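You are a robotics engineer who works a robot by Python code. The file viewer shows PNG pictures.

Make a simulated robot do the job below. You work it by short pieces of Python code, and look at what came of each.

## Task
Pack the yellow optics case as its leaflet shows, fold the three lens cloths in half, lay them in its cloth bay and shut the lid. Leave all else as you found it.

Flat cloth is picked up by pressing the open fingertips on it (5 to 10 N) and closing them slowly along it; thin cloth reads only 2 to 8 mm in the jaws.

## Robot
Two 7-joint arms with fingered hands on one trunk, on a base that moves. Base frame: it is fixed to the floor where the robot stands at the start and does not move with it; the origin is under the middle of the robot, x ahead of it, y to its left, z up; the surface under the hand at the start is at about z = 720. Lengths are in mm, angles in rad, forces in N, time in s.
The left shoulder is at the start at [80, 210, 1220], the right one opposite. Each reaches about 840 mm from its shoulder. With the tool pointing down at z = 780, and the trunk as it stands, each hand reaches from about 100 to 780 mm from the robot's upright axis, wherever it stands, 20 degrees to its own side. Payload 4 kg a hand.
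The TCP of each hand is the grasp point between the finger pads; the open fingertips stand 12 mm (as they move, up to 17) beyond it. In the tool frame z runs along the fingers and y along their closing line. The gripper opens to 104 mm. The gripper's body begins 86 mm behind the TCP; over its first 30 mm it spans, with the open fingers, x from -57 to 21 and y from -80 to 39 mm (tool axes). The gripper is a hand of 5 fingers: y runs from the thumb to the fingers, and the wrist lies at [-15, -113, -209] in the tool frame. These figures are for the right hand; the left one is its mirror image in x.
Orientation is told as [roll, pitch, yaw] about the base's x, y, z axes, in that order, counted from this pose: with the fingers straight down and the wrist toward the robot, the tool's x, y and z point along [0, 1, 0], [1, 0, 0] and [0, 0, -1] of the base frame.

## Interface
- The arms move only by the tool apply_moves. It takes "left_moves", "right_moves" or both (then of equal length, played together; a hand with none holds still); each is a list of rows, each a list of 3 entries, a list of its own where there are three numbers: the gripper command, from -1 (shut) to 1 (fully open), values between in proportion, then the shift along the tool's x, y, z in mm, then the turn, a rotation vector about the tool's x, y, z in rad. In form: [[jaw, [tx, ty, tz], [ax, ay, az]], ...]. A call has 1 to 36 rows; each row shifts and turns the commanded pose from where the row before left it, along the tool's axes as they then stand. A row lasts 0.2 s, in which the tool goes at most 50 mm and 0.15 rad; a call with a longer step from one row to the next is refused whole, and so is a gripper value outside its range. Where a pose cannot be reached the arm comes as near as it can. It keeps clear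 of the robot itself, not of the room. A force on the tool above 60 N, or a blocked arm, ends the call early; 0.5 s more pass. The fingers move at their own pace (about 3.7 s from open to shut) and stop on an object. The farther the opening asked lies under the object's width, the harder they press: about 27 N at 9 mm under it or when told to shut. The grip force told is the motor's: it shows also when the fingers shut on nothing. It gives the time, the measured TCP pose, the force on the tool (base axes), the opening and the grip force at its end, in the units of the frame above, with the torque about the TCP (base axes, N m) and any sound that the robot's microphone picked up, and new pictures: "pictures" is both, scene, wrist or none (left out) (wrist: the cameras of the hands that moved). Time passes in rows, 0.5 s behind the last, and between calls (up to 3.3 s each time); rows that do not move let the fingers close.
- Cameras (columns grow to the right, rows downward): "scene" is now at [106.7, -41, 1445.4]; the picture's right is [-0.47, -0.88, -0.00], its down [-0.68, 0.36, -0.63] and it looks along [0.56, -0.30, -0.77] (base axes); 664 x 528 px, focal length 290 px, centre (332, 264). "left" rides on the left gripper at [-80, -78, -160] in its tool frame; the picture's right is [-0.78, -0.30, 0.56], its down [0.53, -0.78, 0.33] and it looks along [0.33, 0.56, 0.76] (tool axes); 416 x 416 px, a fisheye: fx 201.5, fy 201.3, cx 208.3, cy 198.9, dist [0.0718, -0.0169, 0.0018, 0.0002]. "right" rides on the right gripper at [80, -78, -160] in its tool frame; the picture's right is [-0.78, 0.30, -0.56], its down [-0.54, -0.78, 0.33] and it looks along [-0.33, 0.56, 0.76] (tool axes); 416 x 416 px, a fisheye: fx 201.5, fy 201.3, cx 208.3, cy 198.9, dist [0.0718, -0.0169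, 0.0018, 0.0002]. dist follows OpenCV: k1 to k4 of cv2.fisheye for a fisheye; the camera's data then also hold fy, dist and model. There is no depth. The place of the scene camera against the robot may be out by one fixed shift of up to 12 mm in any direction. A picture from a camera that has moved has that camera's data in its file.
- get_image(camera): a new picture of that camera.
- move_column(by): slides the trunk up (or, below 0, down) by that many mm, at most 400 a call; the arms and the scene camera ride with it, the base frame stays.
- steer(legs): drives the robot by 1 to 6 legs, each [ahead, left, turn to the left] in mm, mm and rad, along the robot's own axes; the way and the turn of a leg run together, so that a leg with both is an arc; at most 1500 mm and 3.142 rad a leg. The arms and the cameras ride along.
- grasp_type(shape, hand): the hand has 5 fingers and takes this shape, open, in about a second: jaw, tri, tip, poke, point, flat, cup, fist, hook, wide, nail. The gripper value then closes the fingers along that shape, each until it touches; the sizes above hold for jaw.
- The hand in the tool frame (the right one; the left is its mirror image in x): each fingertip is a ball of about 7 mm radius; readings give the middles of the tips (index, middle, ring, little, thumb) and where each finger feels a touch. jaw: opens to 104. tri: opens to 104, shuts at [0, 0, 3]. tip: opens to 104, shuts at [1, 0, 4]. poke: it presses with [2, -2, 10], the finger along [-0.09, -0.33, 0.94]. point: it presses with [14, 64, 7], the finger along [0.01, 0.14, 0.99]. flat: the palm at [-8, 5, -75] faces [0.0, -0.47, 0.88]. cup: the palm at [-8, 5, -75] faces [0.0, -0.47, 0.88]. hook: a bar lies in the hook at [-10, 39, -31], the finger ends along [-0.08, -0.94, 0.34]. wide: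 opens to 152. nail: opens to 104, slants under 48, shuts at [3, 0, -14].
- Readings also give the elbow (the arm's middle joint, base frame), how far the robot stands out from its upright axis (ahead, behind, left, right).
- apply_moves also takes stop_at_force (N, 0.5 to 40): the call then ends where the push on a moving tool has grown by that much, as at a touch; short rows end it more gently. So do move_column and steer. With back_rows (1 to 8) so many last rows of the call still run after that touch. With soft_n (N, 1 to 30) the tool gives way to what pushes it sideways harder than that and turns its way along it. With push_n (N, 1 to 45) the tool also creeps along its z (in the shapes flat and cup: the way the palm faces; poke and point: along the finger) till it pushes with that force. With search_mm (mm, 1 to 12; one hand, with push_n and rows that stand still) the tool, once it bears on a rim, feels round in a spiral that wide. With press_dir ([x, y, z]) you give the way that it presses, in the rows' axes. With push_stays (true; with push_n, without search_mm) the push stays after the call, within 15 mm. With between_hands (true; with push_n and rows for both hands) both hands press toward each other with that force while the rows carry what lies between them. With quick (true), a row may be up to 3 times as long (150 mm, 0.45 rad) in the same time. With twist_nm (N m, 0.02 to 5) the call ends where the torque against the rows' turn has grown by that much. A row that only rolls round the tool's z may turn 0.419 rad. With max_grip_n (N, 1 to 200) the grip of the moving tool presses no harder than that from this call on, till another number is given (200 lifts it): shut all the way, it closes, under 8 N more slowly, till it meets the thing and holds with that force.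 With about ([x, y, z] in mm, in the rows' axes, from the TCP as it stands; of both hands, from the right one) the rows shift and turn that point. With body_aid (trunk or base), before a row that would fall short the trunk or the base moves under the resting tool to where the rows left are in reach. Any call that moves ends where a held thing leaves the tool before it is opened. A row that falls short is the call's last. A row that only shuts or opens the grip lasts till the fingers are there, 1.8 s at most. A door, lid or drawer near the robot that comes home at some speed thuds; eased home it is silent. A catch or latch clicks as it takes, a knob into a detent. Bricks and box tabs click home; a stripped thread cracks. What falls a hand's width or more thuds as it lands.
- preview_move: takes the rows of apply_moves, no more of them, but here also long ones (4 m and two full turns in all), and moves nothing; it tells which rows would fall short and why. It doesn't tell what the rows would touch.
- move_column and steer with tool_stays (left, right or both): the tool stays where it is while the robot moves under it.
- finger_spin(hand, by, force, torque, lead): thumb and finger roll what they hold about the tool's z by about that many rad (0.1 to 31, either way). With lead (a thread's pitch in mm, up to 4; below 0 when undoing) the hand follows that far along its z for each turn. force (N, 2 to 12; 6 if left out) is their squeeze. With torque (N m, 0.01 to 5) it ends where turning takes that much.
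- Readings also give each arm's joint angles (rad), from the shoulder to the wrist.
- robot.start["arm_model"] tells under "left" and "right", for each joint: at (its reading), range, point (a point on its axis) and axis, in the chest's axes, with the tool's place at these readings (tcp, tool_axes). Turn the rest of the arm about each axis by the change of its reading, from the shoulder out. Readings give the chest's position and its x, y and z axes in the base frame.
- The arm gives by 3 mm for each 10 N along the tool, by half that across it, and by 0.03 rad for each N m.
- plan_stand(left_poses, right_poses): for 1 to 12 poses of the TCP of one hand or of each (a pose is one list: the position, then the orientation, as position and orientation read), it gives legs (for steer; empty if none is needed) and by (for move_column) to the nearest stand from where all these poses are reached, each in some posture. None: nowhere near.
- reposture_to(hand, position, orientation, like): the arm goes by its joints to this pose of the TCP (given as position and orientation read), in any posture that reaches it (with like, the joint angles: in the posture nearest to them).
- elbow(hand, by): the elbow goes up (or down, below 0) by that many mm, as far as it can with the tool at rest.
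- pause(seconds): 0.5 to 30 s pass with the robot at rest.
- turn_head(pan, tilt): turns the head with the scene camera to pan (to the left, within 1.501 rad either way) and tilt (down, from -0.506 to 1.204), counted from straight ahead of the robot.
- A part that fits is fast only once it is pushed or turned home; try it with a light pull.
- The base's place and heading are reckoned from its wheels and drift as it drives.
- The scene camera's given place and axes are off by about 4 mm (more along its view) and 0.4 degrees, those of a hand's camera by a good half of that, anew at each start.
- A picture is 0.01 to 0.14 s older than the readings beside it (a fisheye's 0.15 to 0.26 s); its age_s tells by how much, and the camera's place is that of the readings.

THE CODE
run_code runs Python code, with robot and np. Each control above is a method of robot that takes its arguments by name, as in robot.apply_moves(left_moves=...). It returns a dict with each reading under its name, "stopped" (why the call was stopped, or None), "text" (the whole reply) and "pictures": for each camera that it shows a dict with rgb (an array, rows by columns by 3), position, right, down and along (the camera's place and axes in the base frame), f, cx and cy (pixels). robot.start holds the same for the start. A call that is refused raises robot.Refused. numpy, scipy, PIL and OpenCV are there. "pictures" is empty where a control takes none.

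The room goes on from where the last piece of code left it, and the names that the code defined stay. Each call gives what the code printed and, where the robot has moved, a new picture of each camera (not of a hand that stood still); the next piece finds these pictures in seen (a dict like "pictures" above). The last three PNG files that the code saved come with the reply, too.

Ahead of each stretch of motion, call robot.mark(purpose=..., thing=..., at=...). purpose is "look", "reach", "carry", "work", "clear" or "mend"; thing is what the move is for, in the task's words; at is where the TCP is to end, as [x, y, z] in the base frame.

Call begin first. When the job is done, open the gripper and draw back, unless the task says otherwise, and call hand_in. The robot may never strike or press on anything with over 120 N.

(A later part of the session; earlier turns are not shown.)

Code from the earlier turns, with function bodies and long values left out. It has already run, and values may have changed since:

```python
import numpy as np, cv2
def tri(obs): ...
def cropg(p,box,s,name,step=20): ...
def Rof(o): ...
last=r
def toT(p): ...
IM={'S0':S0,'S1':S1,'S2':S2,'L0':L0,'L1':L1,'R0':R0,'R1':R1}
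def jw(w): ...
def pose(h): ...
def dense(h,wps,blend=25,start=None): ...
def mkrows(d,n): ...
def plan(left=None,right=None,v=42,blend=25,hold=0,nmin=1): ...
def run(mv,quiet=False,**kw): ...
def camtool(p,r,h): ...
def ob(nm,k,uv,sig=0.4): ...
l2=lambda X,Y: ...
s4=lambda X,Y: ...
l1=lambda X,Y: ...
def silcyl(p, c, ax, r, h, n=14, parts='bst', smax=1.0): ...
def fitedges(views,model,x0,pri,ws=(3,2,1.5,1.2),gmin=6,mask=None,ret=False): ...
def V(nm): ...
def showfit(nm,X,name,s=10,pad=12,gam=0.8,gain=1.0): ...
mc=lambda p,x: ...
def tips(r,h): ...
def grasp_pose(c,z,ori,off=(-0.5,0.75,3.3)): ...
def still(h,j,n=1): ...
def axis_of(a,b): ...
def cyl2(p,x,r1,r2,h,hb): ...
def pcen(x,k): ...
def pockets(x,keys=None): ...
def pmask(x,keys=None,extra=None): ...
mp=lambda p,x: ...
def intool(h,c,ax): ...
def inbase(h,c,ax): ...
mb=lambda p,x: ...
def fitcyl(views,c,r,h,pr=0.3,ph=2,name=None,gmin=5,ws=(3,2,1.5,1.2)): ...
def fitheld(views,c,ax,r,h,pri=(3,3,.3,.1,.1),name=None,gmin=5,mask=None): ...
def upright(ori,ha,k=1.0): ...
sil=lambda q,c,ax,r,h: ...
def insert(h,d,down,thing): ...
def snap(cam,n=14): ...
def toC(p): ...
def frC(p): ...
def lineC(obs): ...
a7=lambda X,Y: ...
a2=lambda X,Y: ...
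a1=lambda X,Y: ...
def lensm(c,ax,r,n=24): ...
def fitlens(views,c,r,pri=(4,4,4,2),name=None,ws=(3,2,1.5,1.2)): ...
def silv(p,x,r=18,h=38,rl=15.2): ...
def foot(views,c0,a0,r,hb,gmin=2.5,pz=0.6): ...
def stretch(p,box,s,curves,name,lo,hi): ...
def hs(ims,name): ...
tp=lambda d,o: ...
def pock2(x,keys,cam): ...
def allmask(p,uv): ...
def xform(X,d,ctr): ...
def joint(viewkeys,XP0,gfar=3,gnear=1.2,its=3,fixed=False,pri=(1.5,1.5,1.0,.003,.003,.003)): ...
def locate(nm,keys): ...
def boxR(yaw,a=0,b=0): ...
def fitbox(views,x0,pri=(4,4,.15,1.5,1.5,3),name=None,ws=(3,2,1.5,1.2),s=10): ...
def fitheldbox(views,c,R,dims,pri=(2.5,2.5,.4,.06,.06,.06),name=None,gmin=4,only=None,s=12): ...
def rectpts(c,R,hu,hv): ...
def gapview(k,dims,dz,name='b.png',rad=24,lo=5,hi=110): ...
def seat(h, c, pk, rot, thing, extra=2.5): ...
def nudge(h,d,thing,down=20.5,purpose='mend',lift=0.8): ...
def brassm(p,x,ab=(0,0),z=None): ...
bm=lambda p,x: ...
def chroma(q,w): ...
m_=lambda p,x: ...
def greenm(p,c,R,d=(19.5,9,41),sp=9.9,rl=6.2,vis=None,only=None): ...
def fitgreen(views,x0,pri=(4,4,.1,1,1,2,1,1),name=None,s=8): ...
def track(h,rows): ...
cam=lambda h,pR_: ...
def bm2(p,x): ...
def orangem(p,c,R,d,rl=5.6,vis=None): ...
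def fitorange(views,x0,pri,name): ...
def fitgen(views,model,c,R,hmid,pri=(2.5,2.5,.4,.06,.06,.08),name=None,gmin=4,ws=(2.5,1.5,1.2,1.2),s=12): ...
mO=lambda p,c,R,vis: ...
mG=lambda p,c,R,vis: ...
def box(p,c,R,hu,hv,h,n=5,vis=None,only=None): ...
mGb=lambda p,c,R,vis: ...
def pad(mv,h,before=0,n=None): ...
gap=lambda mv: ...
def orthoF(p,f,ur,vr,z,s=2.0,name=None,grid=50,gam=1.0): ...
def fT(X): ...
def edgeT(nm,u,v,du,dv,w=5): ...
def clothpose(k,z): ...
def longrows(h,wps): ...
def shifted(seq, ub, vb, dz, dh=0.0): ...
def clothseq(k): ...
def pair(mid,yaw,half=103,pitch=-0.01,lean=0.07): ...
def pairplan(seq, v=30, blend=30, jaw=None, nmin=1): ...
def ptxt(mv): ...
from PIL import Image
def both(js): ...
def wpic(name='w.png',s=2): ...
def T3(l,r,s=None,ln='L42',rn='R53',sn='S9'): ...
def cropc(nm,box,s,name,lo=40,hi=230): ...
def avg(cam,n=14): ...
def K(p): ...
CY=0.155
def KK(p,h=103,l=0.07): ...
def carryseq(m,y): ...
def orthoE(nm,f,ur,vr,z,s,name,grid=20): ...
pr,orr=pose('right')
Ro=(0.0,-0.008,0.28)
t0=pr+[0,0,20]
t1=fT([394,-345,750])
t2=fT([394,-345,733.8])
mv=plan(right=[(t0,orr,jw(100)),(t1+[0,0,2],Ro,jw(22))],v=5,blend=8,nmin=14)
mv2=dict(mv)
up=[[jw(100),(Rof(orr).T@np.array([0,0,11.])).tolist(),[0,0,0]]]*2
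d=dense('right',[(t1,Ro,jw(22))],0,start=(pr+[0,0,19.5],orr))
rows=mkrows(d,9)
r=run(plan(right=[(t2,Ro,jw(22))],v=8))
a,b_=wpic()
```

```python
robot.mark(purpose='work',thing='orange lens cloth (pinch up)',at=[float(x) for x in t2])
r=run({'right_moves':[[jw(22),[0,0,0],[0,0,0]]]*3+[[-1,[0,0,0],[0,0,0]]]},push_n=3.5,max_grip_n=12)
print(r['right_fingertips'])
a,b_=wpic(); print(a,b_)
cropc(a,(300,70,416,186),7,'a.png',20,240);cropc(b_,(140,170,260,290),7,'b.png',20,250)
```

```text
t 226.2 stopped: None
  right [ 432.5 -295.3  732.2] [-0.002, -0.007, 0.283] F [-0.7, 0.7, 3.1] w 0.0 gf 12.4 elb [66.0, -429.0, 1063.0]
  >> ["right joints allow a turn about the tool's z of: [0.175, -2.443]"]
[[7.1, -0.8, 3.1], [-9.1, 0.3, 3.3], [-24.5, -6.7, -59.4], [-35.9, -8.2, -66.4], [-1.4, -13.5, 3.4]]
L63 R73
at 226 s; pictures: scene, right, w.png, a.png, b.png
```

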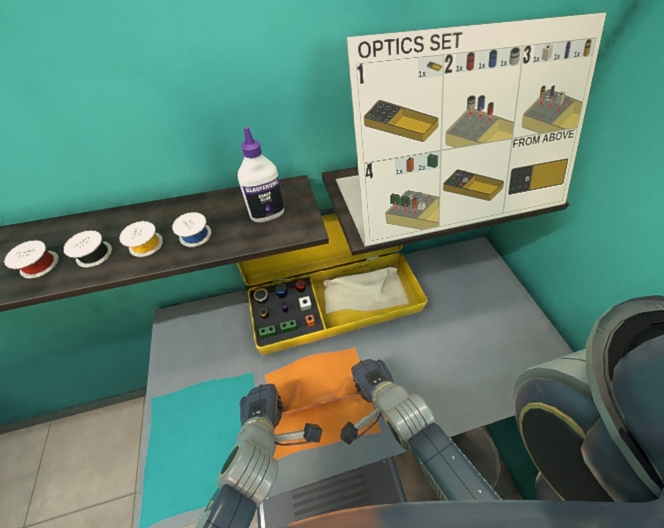

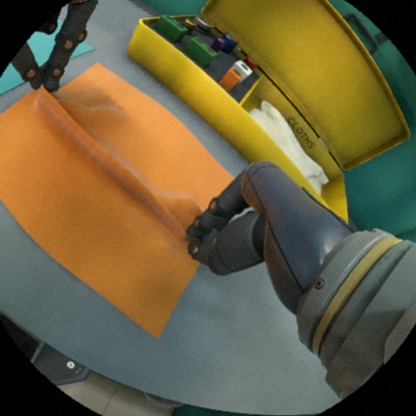

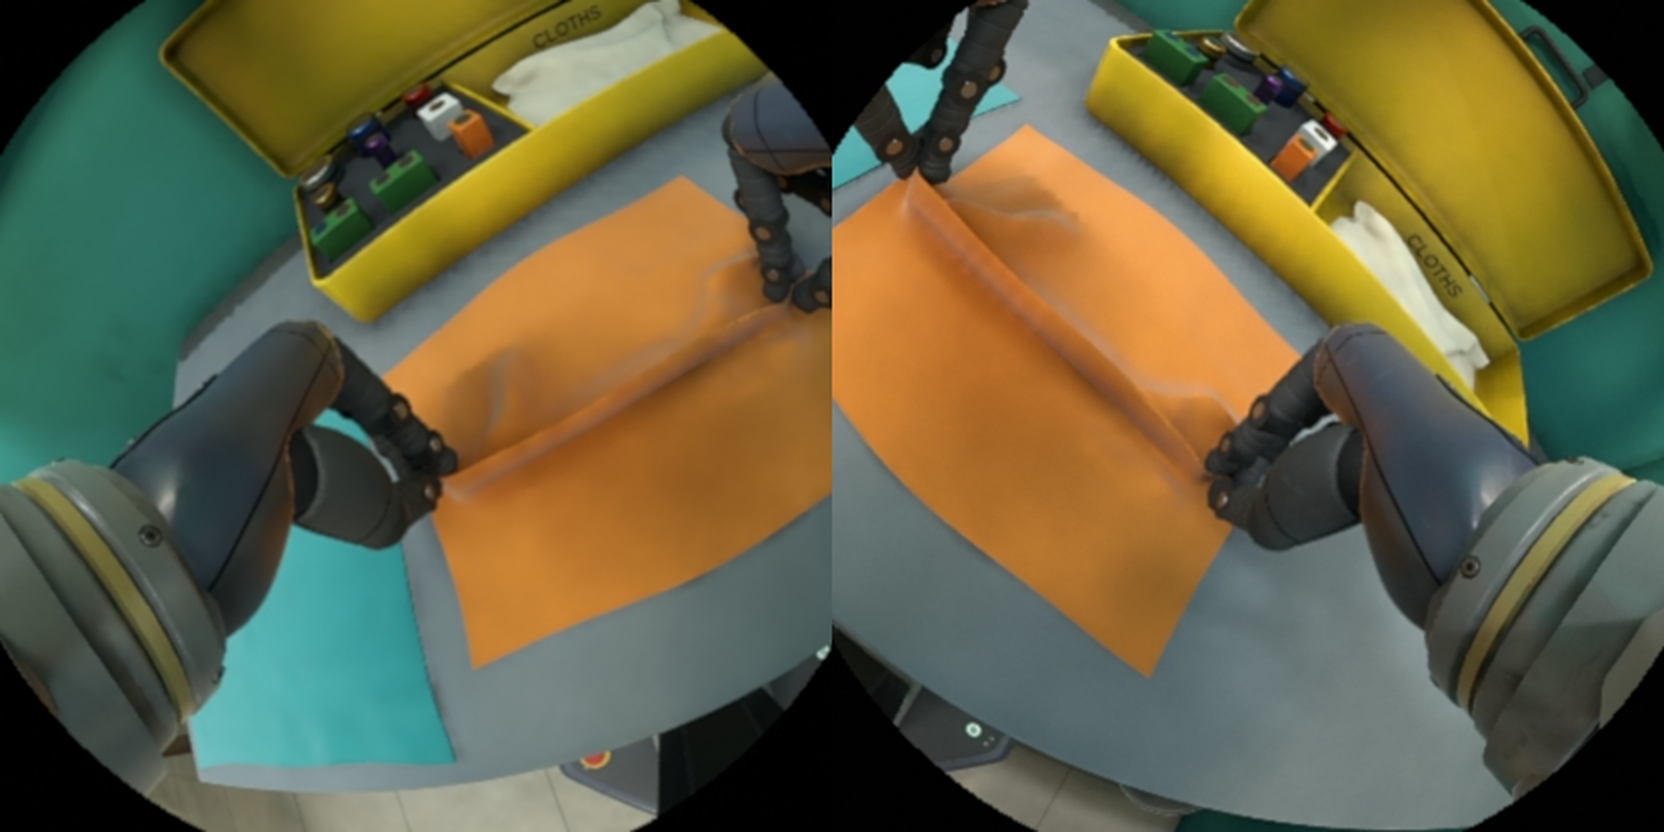

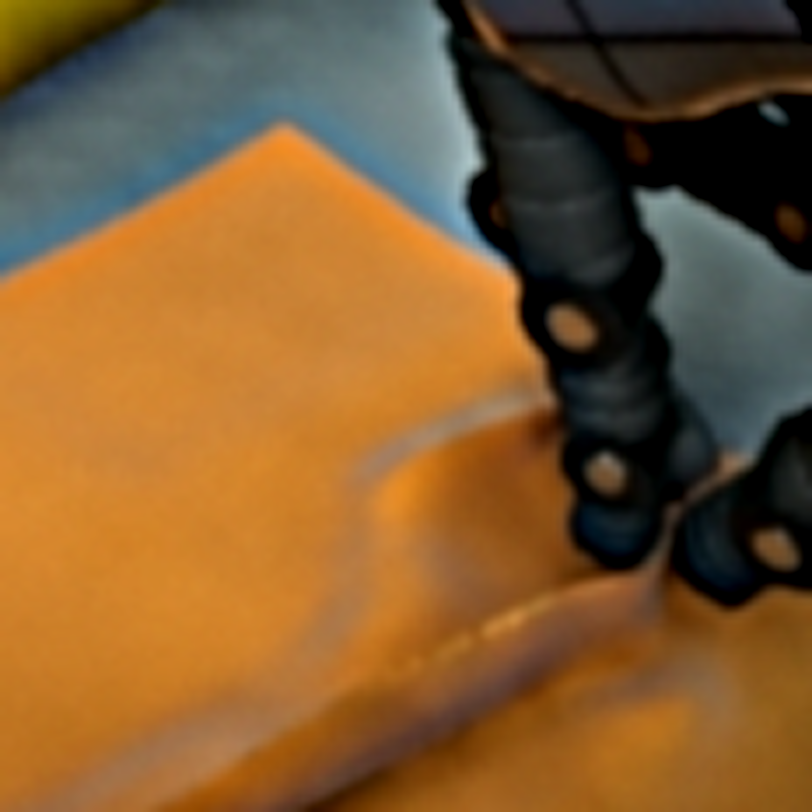

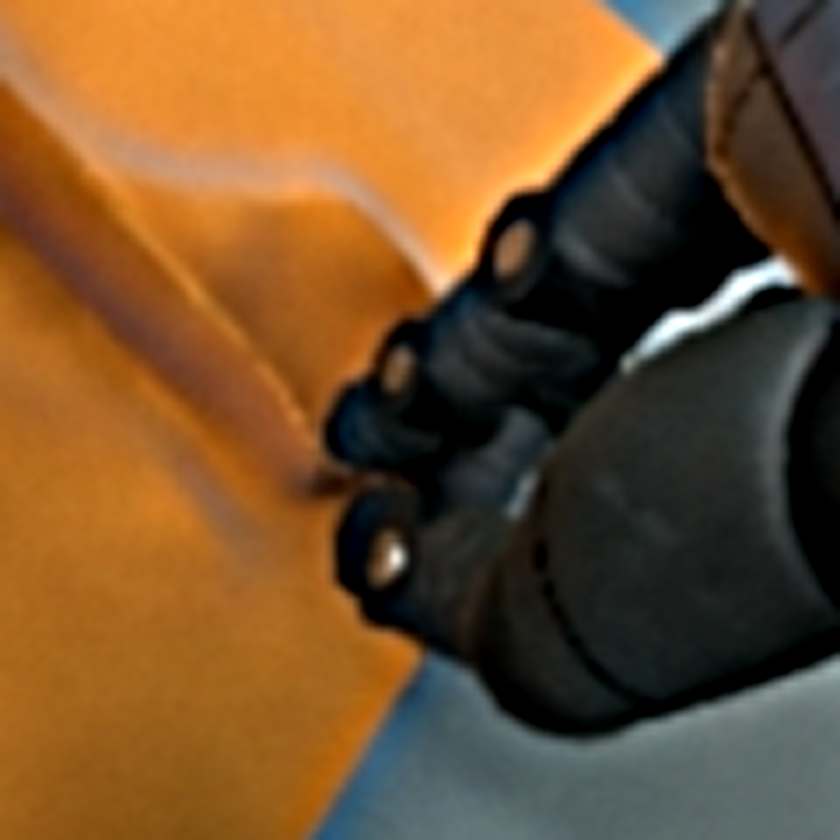

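```python
m=fT([396,-241,785]); y=0.14
robot.mark(purpose='work',thing='orange lens cloth (fold in half)',at=[float(x) for x in pair(m,y)[1][0]])
mv=pairplan([(m,y,KK(-0.02,102.5,0.075))],v=10,jaw=[-1])
d=[np.linalg.norm(a_[0]-b_[0]) for a_,b_ in zip(track('left',mv['left_moves']),track('right',mv['right_moves']))]; print(np.round(d,1),gap(mv),ptxt(mv))
r=run(mv)
print(r['left_fingertips'],r['right_fingertips'])
```

```text
[208.3 207.8 207.1 206.4 205.9 205.4 205.1 205. ] 69.40034091049914 every row is in reach
t 228.1 stopped: None
  left [407.2 -90.4 785. ] [-0.075, -0.021, 0.136] F [-0.7, 0.5, -0.7] w 1.3 gf 11.8 elb [21.0, 48.0, 1057.0]
  right [ 435.6 -294.6  783.8] [0.077, -0.024, 0.138] F [-1.4, -0.1, -1.0] w 0.0 gf 12.0 elb [46.0, -413.0, 1082.0]
  >> ["left joints allow a turn about the tool's z of: [1.396, -0.873]", "right joints allow a turn about the tool's z of: [0.175, -1.222]"]
[[-8.7, -0.4, 2.6], [9.1, 4.2, 1.0], [25.2, -4.0, -66.0], [37.0, -5.8, -70.9], [3.4, -7.3, 1.0]] [[7.1, -0.8, 3.1], [-9.2, 0.8, 3.3], [-24.6, -4.3, -67.0], [-36.7, -6.2, -70.4], [-1.4, -13.5, 3.4]]
at 228 s; pictures: scene, right, left
```

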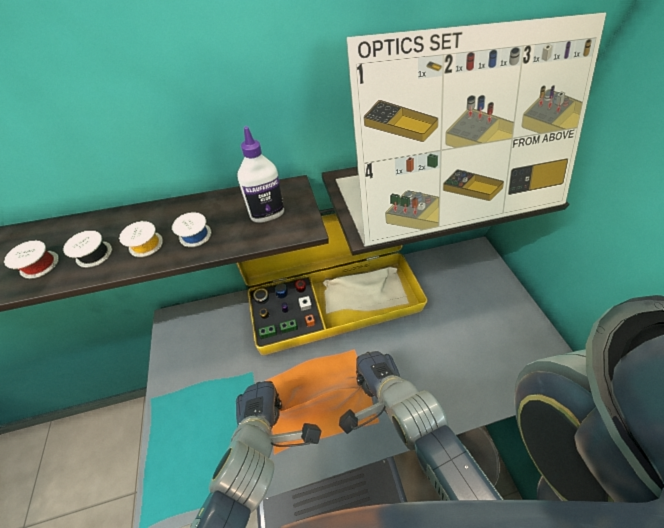

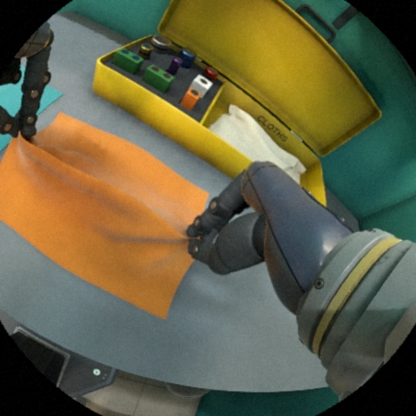

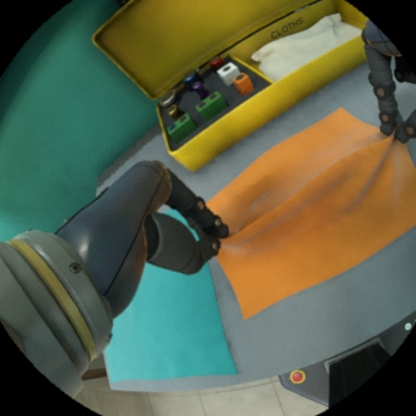

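```python
a,b_=wpic(); print(a,b_,toT(pose('left')[0]),toT(pose('right')[0]))
A=orthoF(a,fT,(270,520),(-390,-90),721,2.2,None,grid=20);B=orthoF(b_,fT,(270,520),(-390,-90),721,2.2,None,grid=20); Image.fromarray(np.hstack([A,B])).save('a.png')
m=(pose('left')[0]+pose('right')[0])/2; mc=toC(m); print(mc)
seq=[(frC([mc[0]+8,mc[1]-5,858]),0.14,KK(-0.03,102.5,0.075)),(frC([mc[0]+45,-180,868]),0.15,KK(-0.05,102.5,0.075)),(frC([-140,-237,868]),CY,KK(-0.08,102.5,0.075))]
mv=pairplan(seq,v=22,blend=35,jaw=[-1]*3)
d=[np.linalg.norm(a_[0]-b_[0]) for a_,b_ in zip(track('left',mv['left_moves']),track('right',mv['right_moves']))]; print(len(d),np.round(d,1),gap(mv),ptxt(mv))
print([toC(a_[0]).round(0).tolist() for a_ in track('left',mv['left_moves'])])
```

```text
L64 R74 [ 393.59 -138.1   785.  ] [ 397.54 -344.23  783.8 ]
[-236.75  -37.02  784.4 ]
16 [206.1 205.8 205.5 205.  204.7 204.6 204.7 204.8 204.9 204.9 205.  205.  205.  205.  205.  205. ] 69.03708758194728 every row is in reach
[[-234.0, 66.0, 791.0], [-233.0, 65.0, 805.0], [-231.0, 63.0, 826.0], [-228.0, 59.0, 844.0], [-224.0, 48.0, 856.0], [-219.0, 30.0, 860.0], [-214.0, 10.0, 862.0], [-209.0, -10.0, 863.0], [-204.0, -30.0, 865.0], [-198.0, -51.0, 866.0], [-191.0, -70.0, 867.0], [-181.0, -88.0, 868.0], [-168.0, -104.0, 868.0], [-154.0, -119.0, 868.0], [-144.0, -130.0, 868.0], [-140.0, -135.0, 868.0]]
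at 228 s; pictures: scene, w.png, a.png
```

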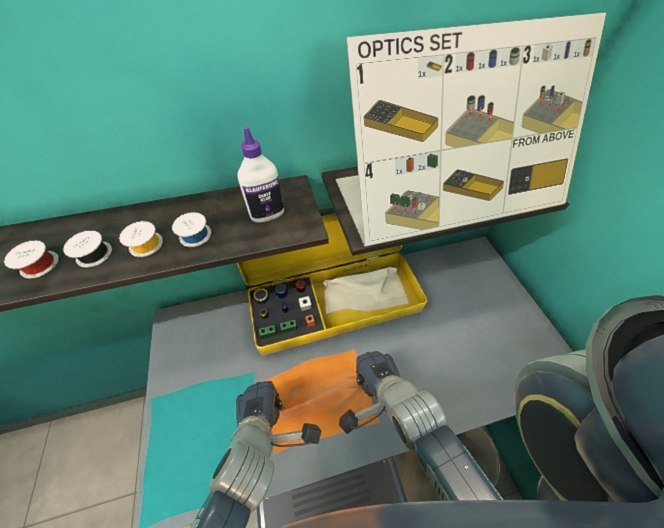

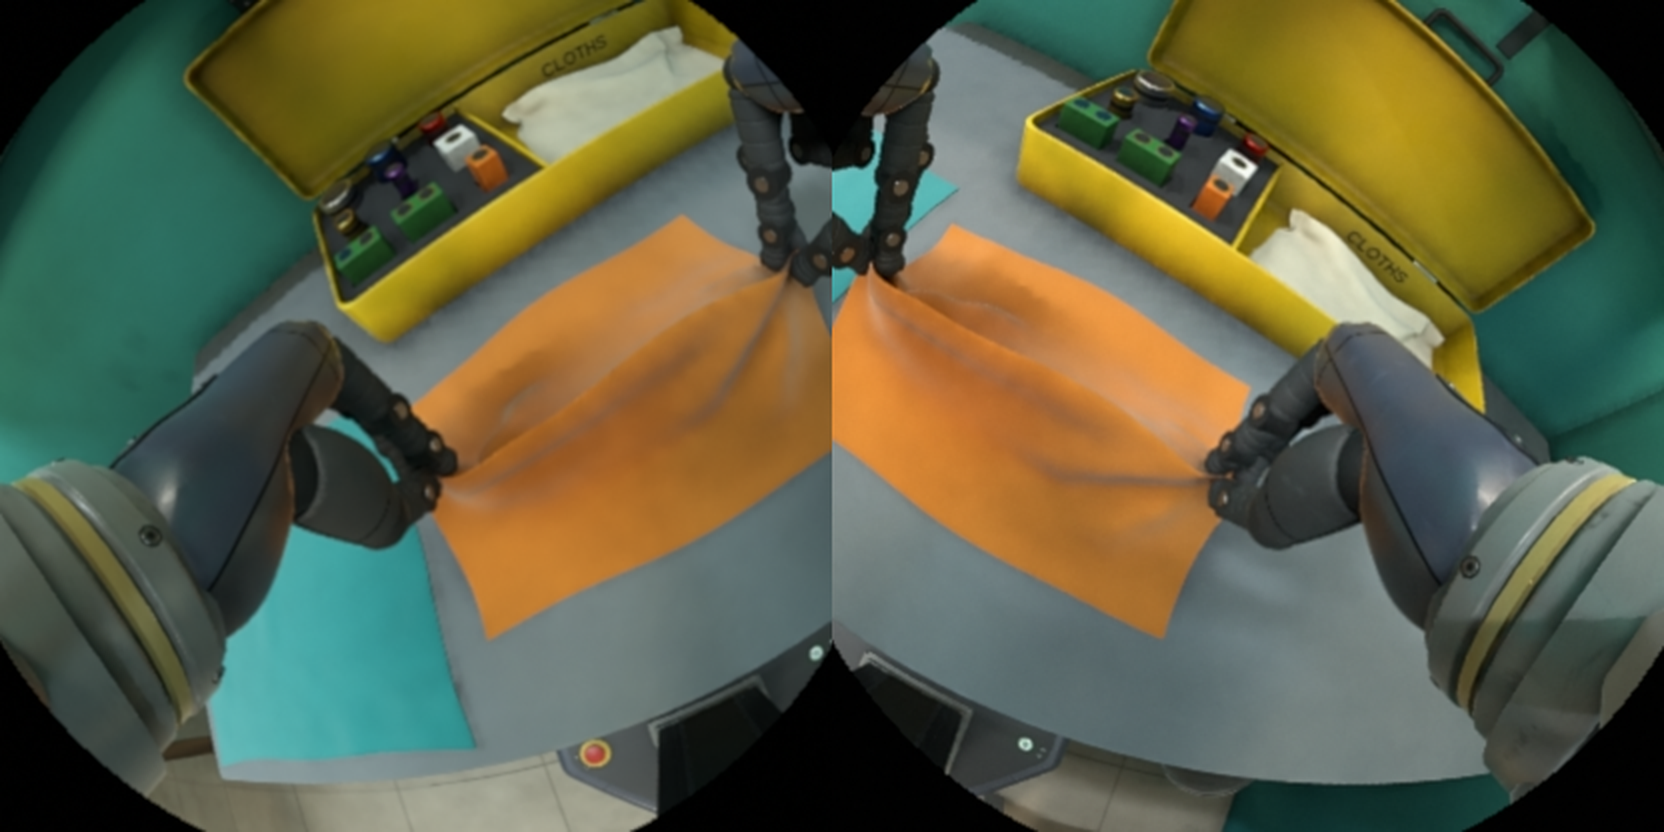

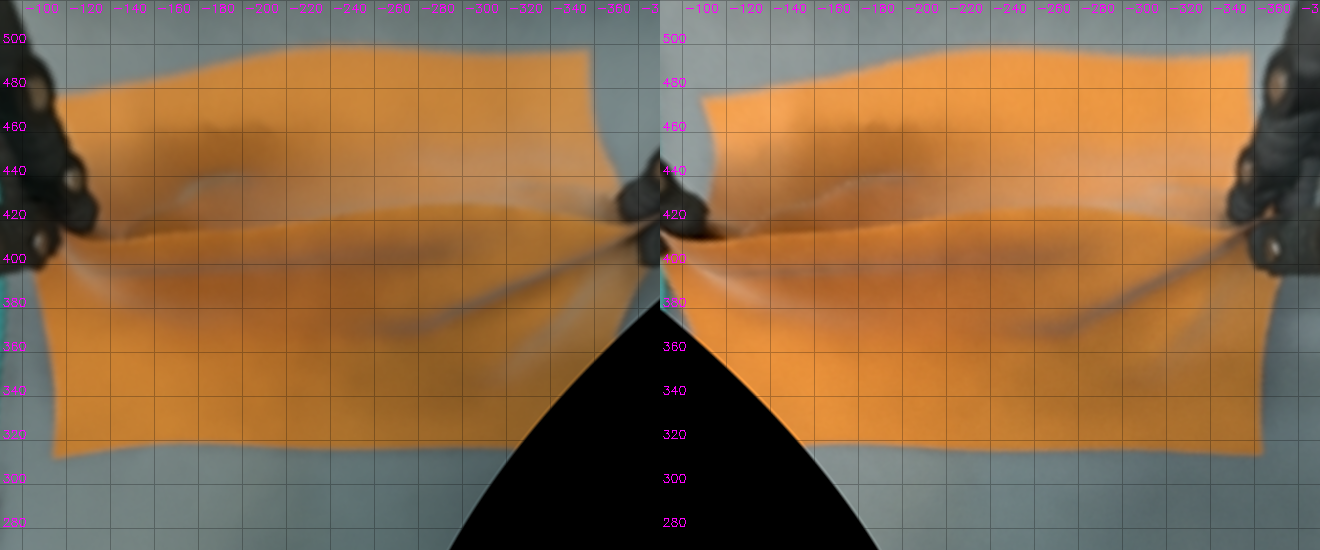

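```python
seq=[(frC([mc[0]+8,mc[1]-3,862]),0.14,KK(-0.03,103,0.075)),(frC([mc[0]+60,-185,895]),0.15,KK(-0.06,103,0.075)),(frC([-125,-237,900]),CY,KK(-0.09,103,0.075)),(frC([-52,-237,897]),CY,KK(-0.1,103,0.07))]
mv=pairplan(seq,v=22,blend=40,jaw=[-1]*4)
d=[np.linalg.norm(a_[0]-b_[0]) for a_,b_ in zip(track('left',mv['left_moves']),track('right',mv['right_moves']))]; print(len(d),np.round(d,1),gap(mv),ptxt(mv),toT(seq[-1][0]))
assert max(d)<207.5 and ptxt(mv).startswith('every')
robot.mark(purpose='carry',thing='orange lens cloth',at=[float(x) for x in pair(seq[-1][0],CY)[1][0]])
r=run(mv)
print(r['left_joint angles'],r['right_joint angles'])
```

```text
20 [206.2 206.1 206.  205.9 205.6 205.5 205.5 205.5 205.6 205.6 205.7 205.7 205.7 205.7 205.8 205.9 206.  206.  206.  206. ] 68.77355110748574 every row is in reach [ 587.39 -434.37  897.  ]
t 233.1 stopped: None
  left [ 620.4 -260.3  897.8] [-0.077, -0.103, 0.157] F [-2.1, 0.5, 0.8] w 1.3 gf 11.2 elb [366.0, 17.0, 1018.0]
  right [ 651.2 -463.8  896.2] [0.07, -0.094, 0.155] F [0.1, -0.7, -0.7] w 0.0 gf 12.2 elb [285.0, -367.0, 981.0]
  >> ["left joints allow a turn about the tool's z of: [3.84, -2.094]", "right joints allow a turn about the tool's z of: [1.92, -3.316]"]
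[-0.276, 0.541, -0.963, 1.456, -0.251, -1.47, 1.281] [-0.358, 0.119, 0.99, 1.822, 0.407, -1.339, -0.654]
at 233 s; pictures: scene, right, left
```

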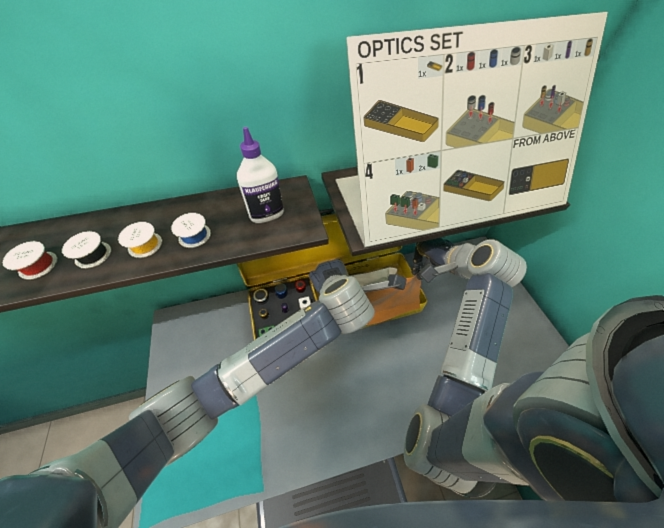

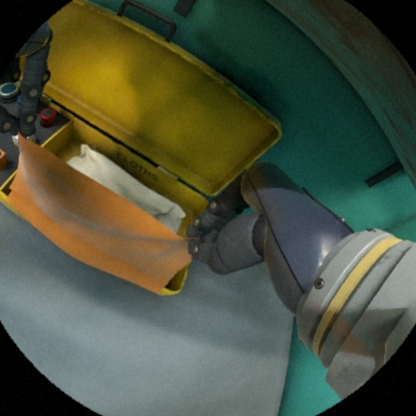

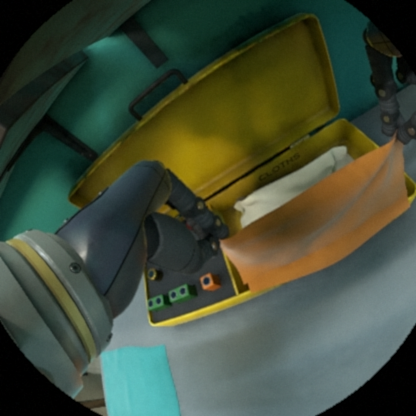

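```python
a,b_=wpic(); print(a,b_)
cropg(IM[a],(200,110,416,320),5,'a.png');cropg(IM[b_],(0,110,216,320),5,'b.png')
```

```text
L65 R75
at 233 s; pictures: w.png, a.png, b.png
```

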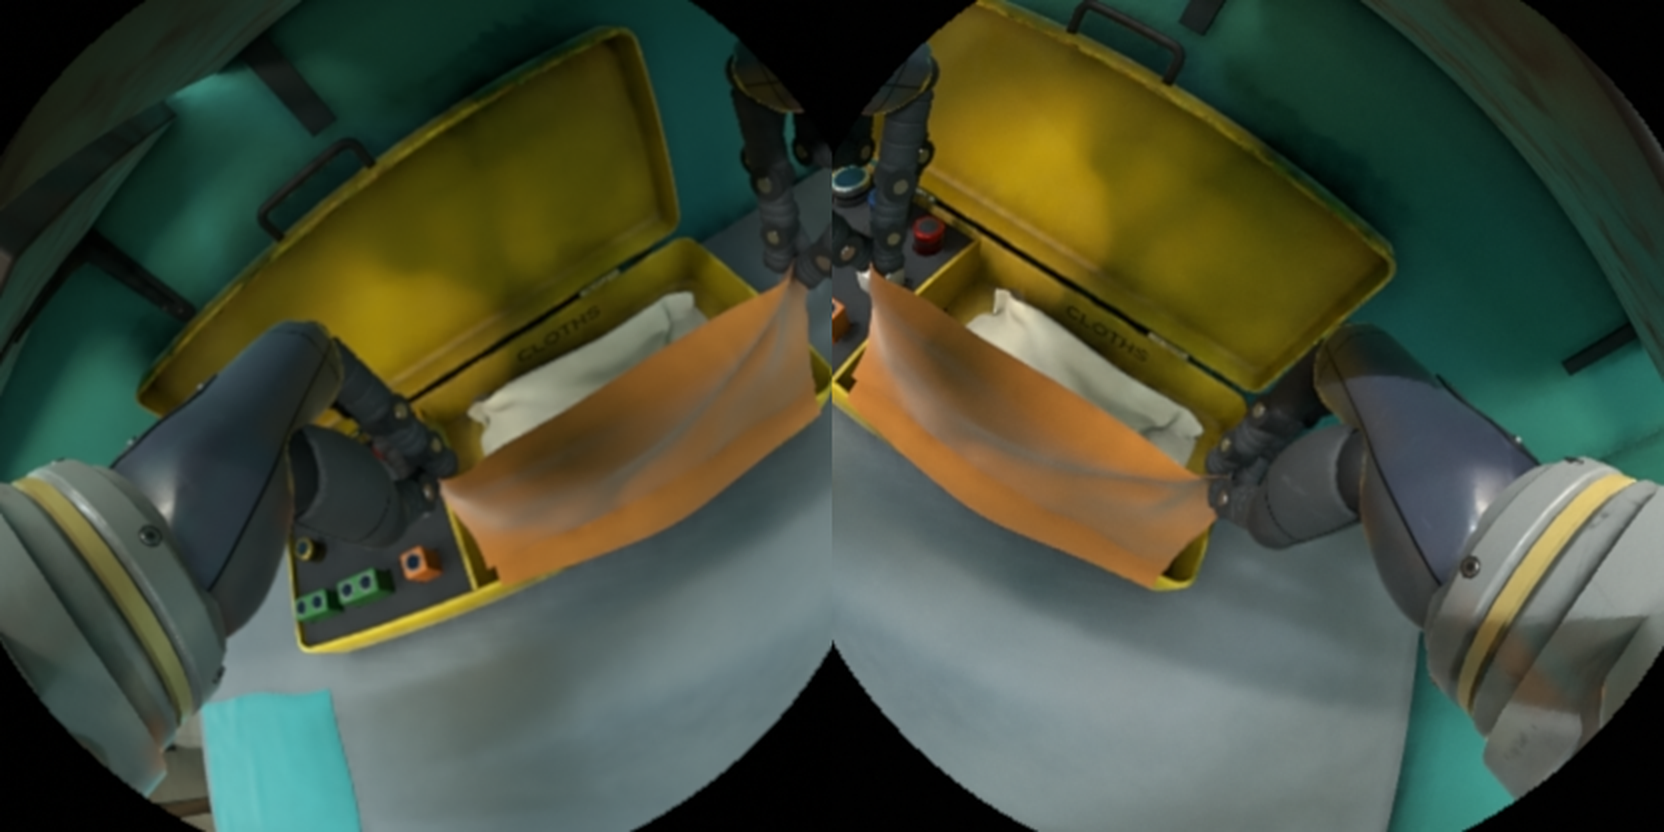

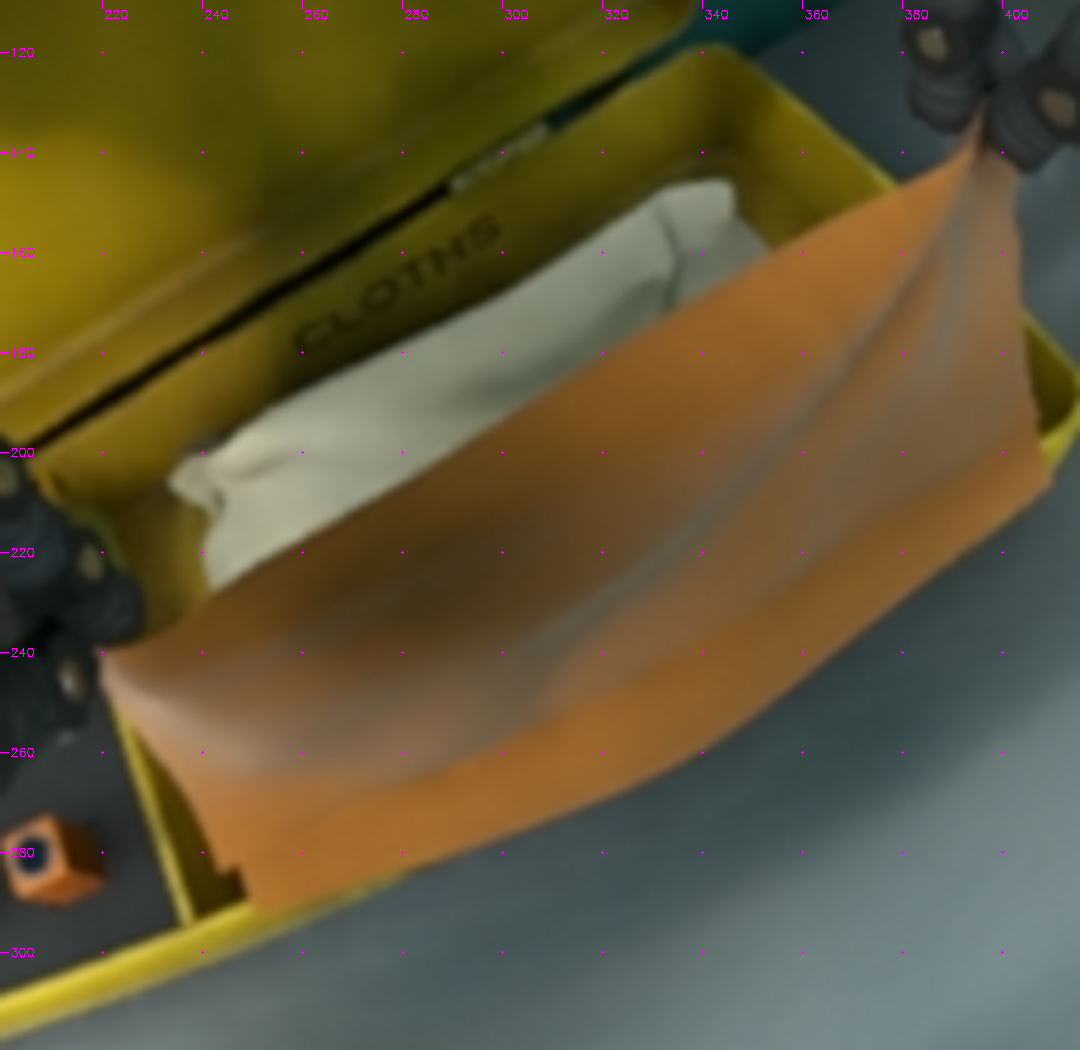

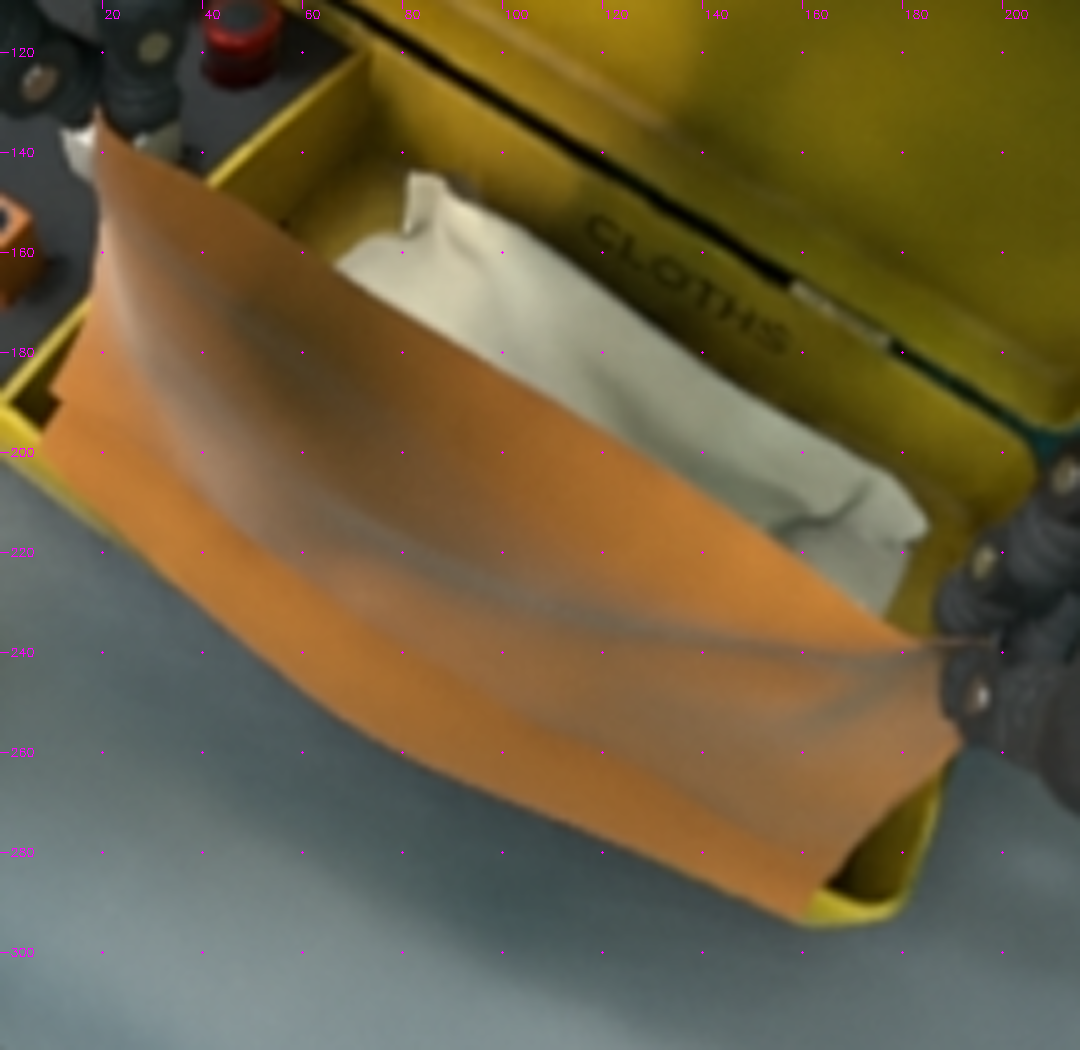

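```python
L,R=V('L65'),V('R75')
for nm,l,r_ in [('A near',(243,283.5),(9,188)),('B far',(250,292),(8,199)),('F far',(410,206),(160,293)),('N near',(407,194),(166,282))]:
    X,e=tri([(L,*l),(R,*r_)]); print(nm,toC(X).round(1),e)
A=orthoE('L65',frC,(-130,0),(-400,-80),778,3.4,None);B=orthoE('R75',frC,(-130,0),(-400,-80),778,3.4,None); Image.fromarray(np.vstack([A,B])).save('a.png')
```

```text
A near [ -77.2 -107.2  783.5] [array([0.4, 0.9]), array([ 0.5, -0.9])]
B far [ -87.1 -106.   763.6] [array([0.1, 0.2]), array([ 0.1, -0.2])]
F far [ -95.9 -361.2  769.5] [array([-0.1, -0.2]), array([-0.1,  0.2])]
N near [ -83.8 -357.   791.3] [array([-0.6, -0.9]), array([-0.5,  0.9])]
at 233 s; pictures: a.png
```

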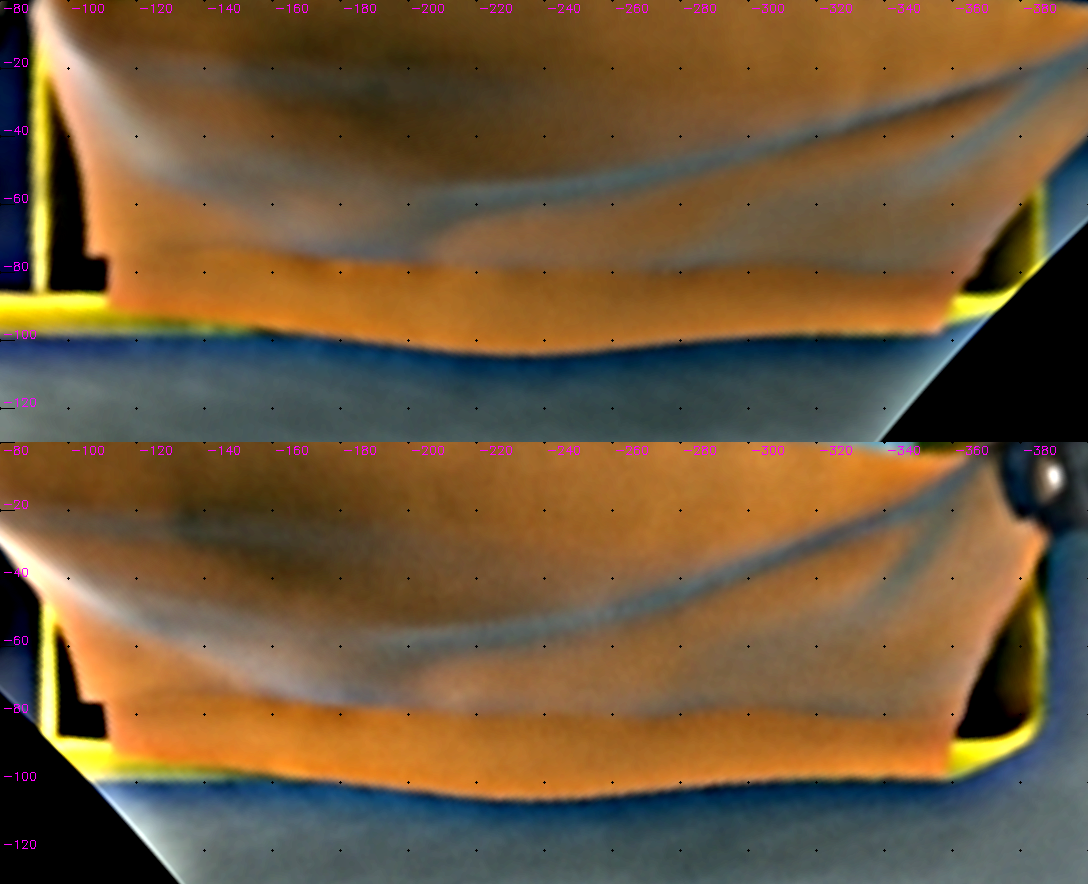

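```python
seq=[(frC([-40,-237,921]),CY,KK(-0.26,103,0.07))]
mv=pairplan(seq,v=14,jaw=[-1]); print(len(mv['left_moves']),gap(mv),ptxt(mv))
robot.mark(purpose='carry',thing='orange lens cloth',at=[float(x) for x in pair(frC([44,-237,757]),CY)[1][0]])
r=run(mv)
a,b_=wpic(); print(a,b_)
```

```text
6 68.77355110748572 every row is in reach
t 235.6 stopped: None
  left [ 628.7 -257.2  921.6] [-0.065, -0.26, 0.154] F [-0.2, 1.7, -0.5] w 1.3 gf 11.4 elb [363.0, 20.0, 1016.0]
  right [ 662.3 -461.6  921.2] [0.073, -0.258, 0.155] F [-0.4, 0.1, -1.1] w 0.0 gf 11.7 elb [261.0, -379.0, 980.0]
  >> ["left joints allow a turn about the tool's z of: [4.189, -2.094]", "right joints allow a turn about the tool's z of: [2.094, -3.316]"]
L66 R76
at 236 s; pictures: scene, right, left, w.png
```

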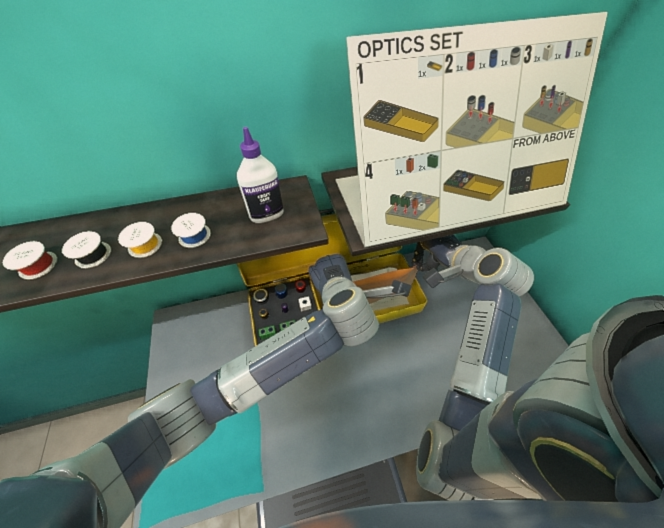

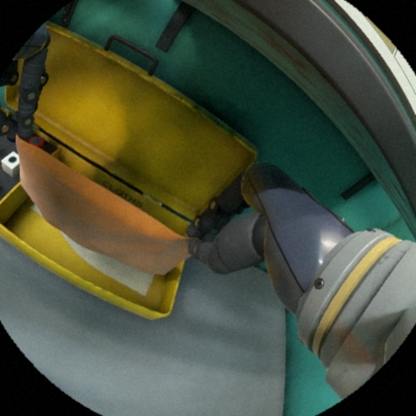

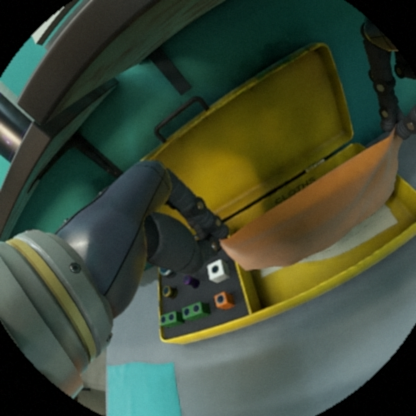

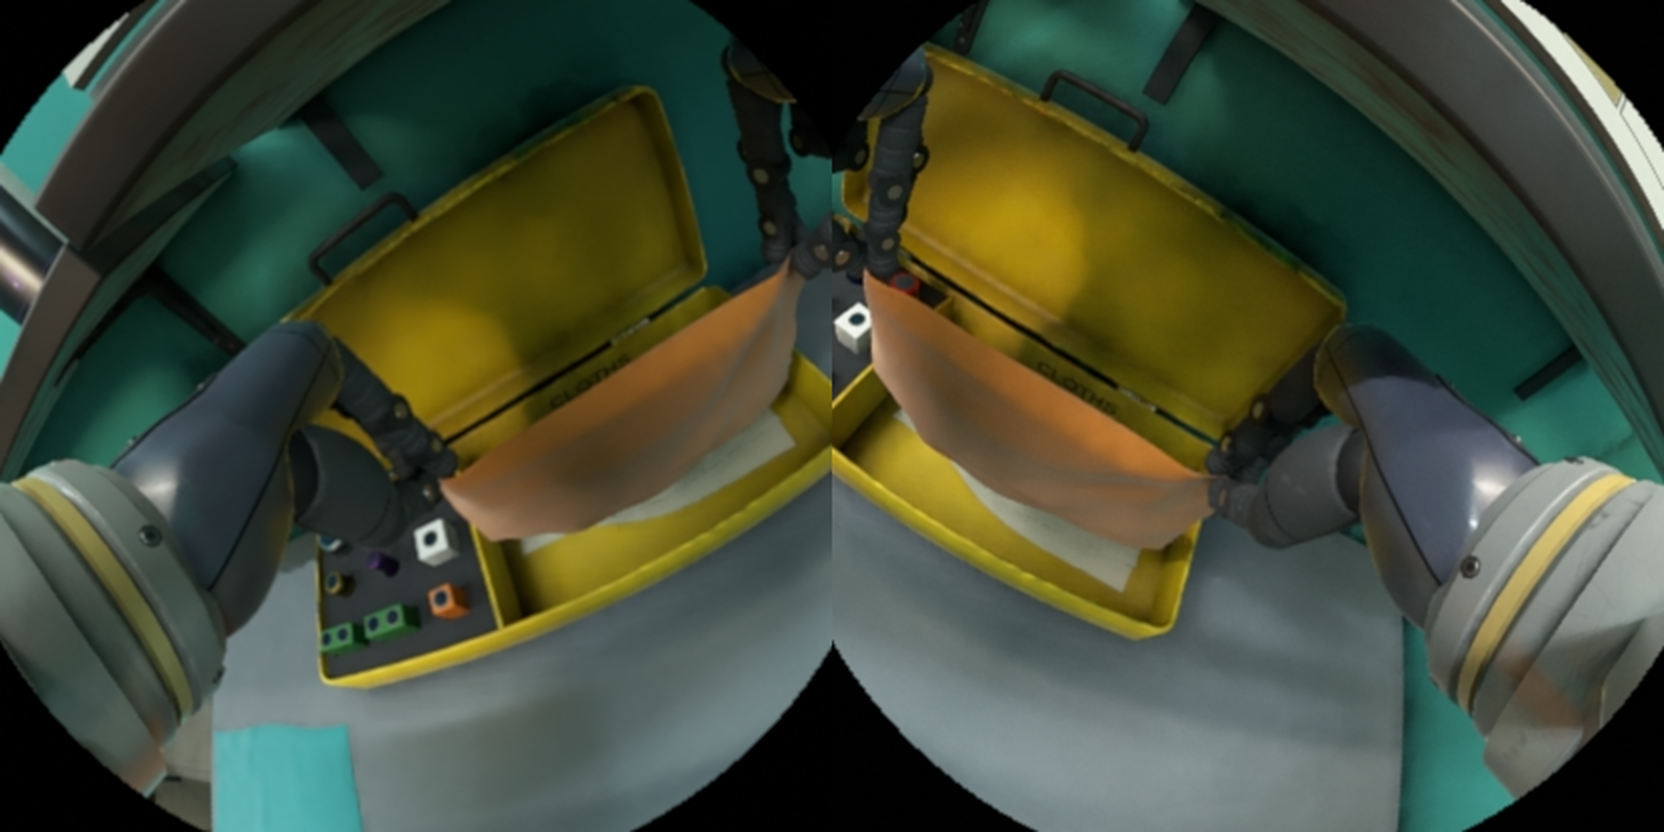

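```python
def K2(p): return KK(p,103,0.065)
seq=[(frC([-54,-237,886]),CY,K2(-0.22)),(frC([-73,-237,866]),CY,K2(-0.2)),(frC([-66,-237,842]),CY,K2(-0.18)),(frC([42,-237,756]),CY,K2(-0.18))]
mv=pairplan(seq,v=13,blend=10,jaw=[-1]*4)
print(len(mv['left_moves']),gap(mv),ptxt(mv))
print([toC(a_[0]).round(0)[[0,2]].tolist() for a_ in track('left',mv['left_moves'])])
r=run(mv)
a,b_=wpic(); print(a,b_)
A=orthoE(a,frC,(-100,100),(-400,-80),728,3.2,'a.png');B=orthoE(b_,frC,(-100,100),(-400,-80),728,3.2,'b.png')
```

```text
20 67.12323743972217 every row is in reach
[[-43.0, 918.0], [-46.0, 910.0], [-50.0, 898.0], [-55.0, 886.0], [-63.0, 877.0], [-70.0, 867.0], [-70.0, 856.0], [-66.0, 844.0], [-57.0, 835.0], [-47.0, 827.0], [-37.0, 819.0], [-27.0, 811.0], [-17.0, 803.0], [-7.0, 795.0], [3.0, 787.0], [13.0, 779.0], [22.0, 772.0], [32.0, 764.0], [39.0, 758.0], [42.0, 756.0]]
t 240.1 stopped: None
  left [ 712.4 -245.6  755.3] [-0.068, -0.18, 0.155] F [-1.6, 0.3, 1.8] w 1.3 gf 12.2 elb [393.0, -7.0, 1036.0]
  right [ 744.2 -448.8  755.6] [0.063, -0.183, 0.155] F [-0.8, 0.2, 0.2] w 0.0 gf 12.4 elb [345.0, -346.0, 993.0]
  >> ["left joints allow a turn about the tool's z of: [0.873, -0.698]", "right joints allow a turn about the tool's z of: [2.618, -1.571]"]
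L67 R77
at 240 s; pictures: scene, right, left, w.png, a.png, b.png
```

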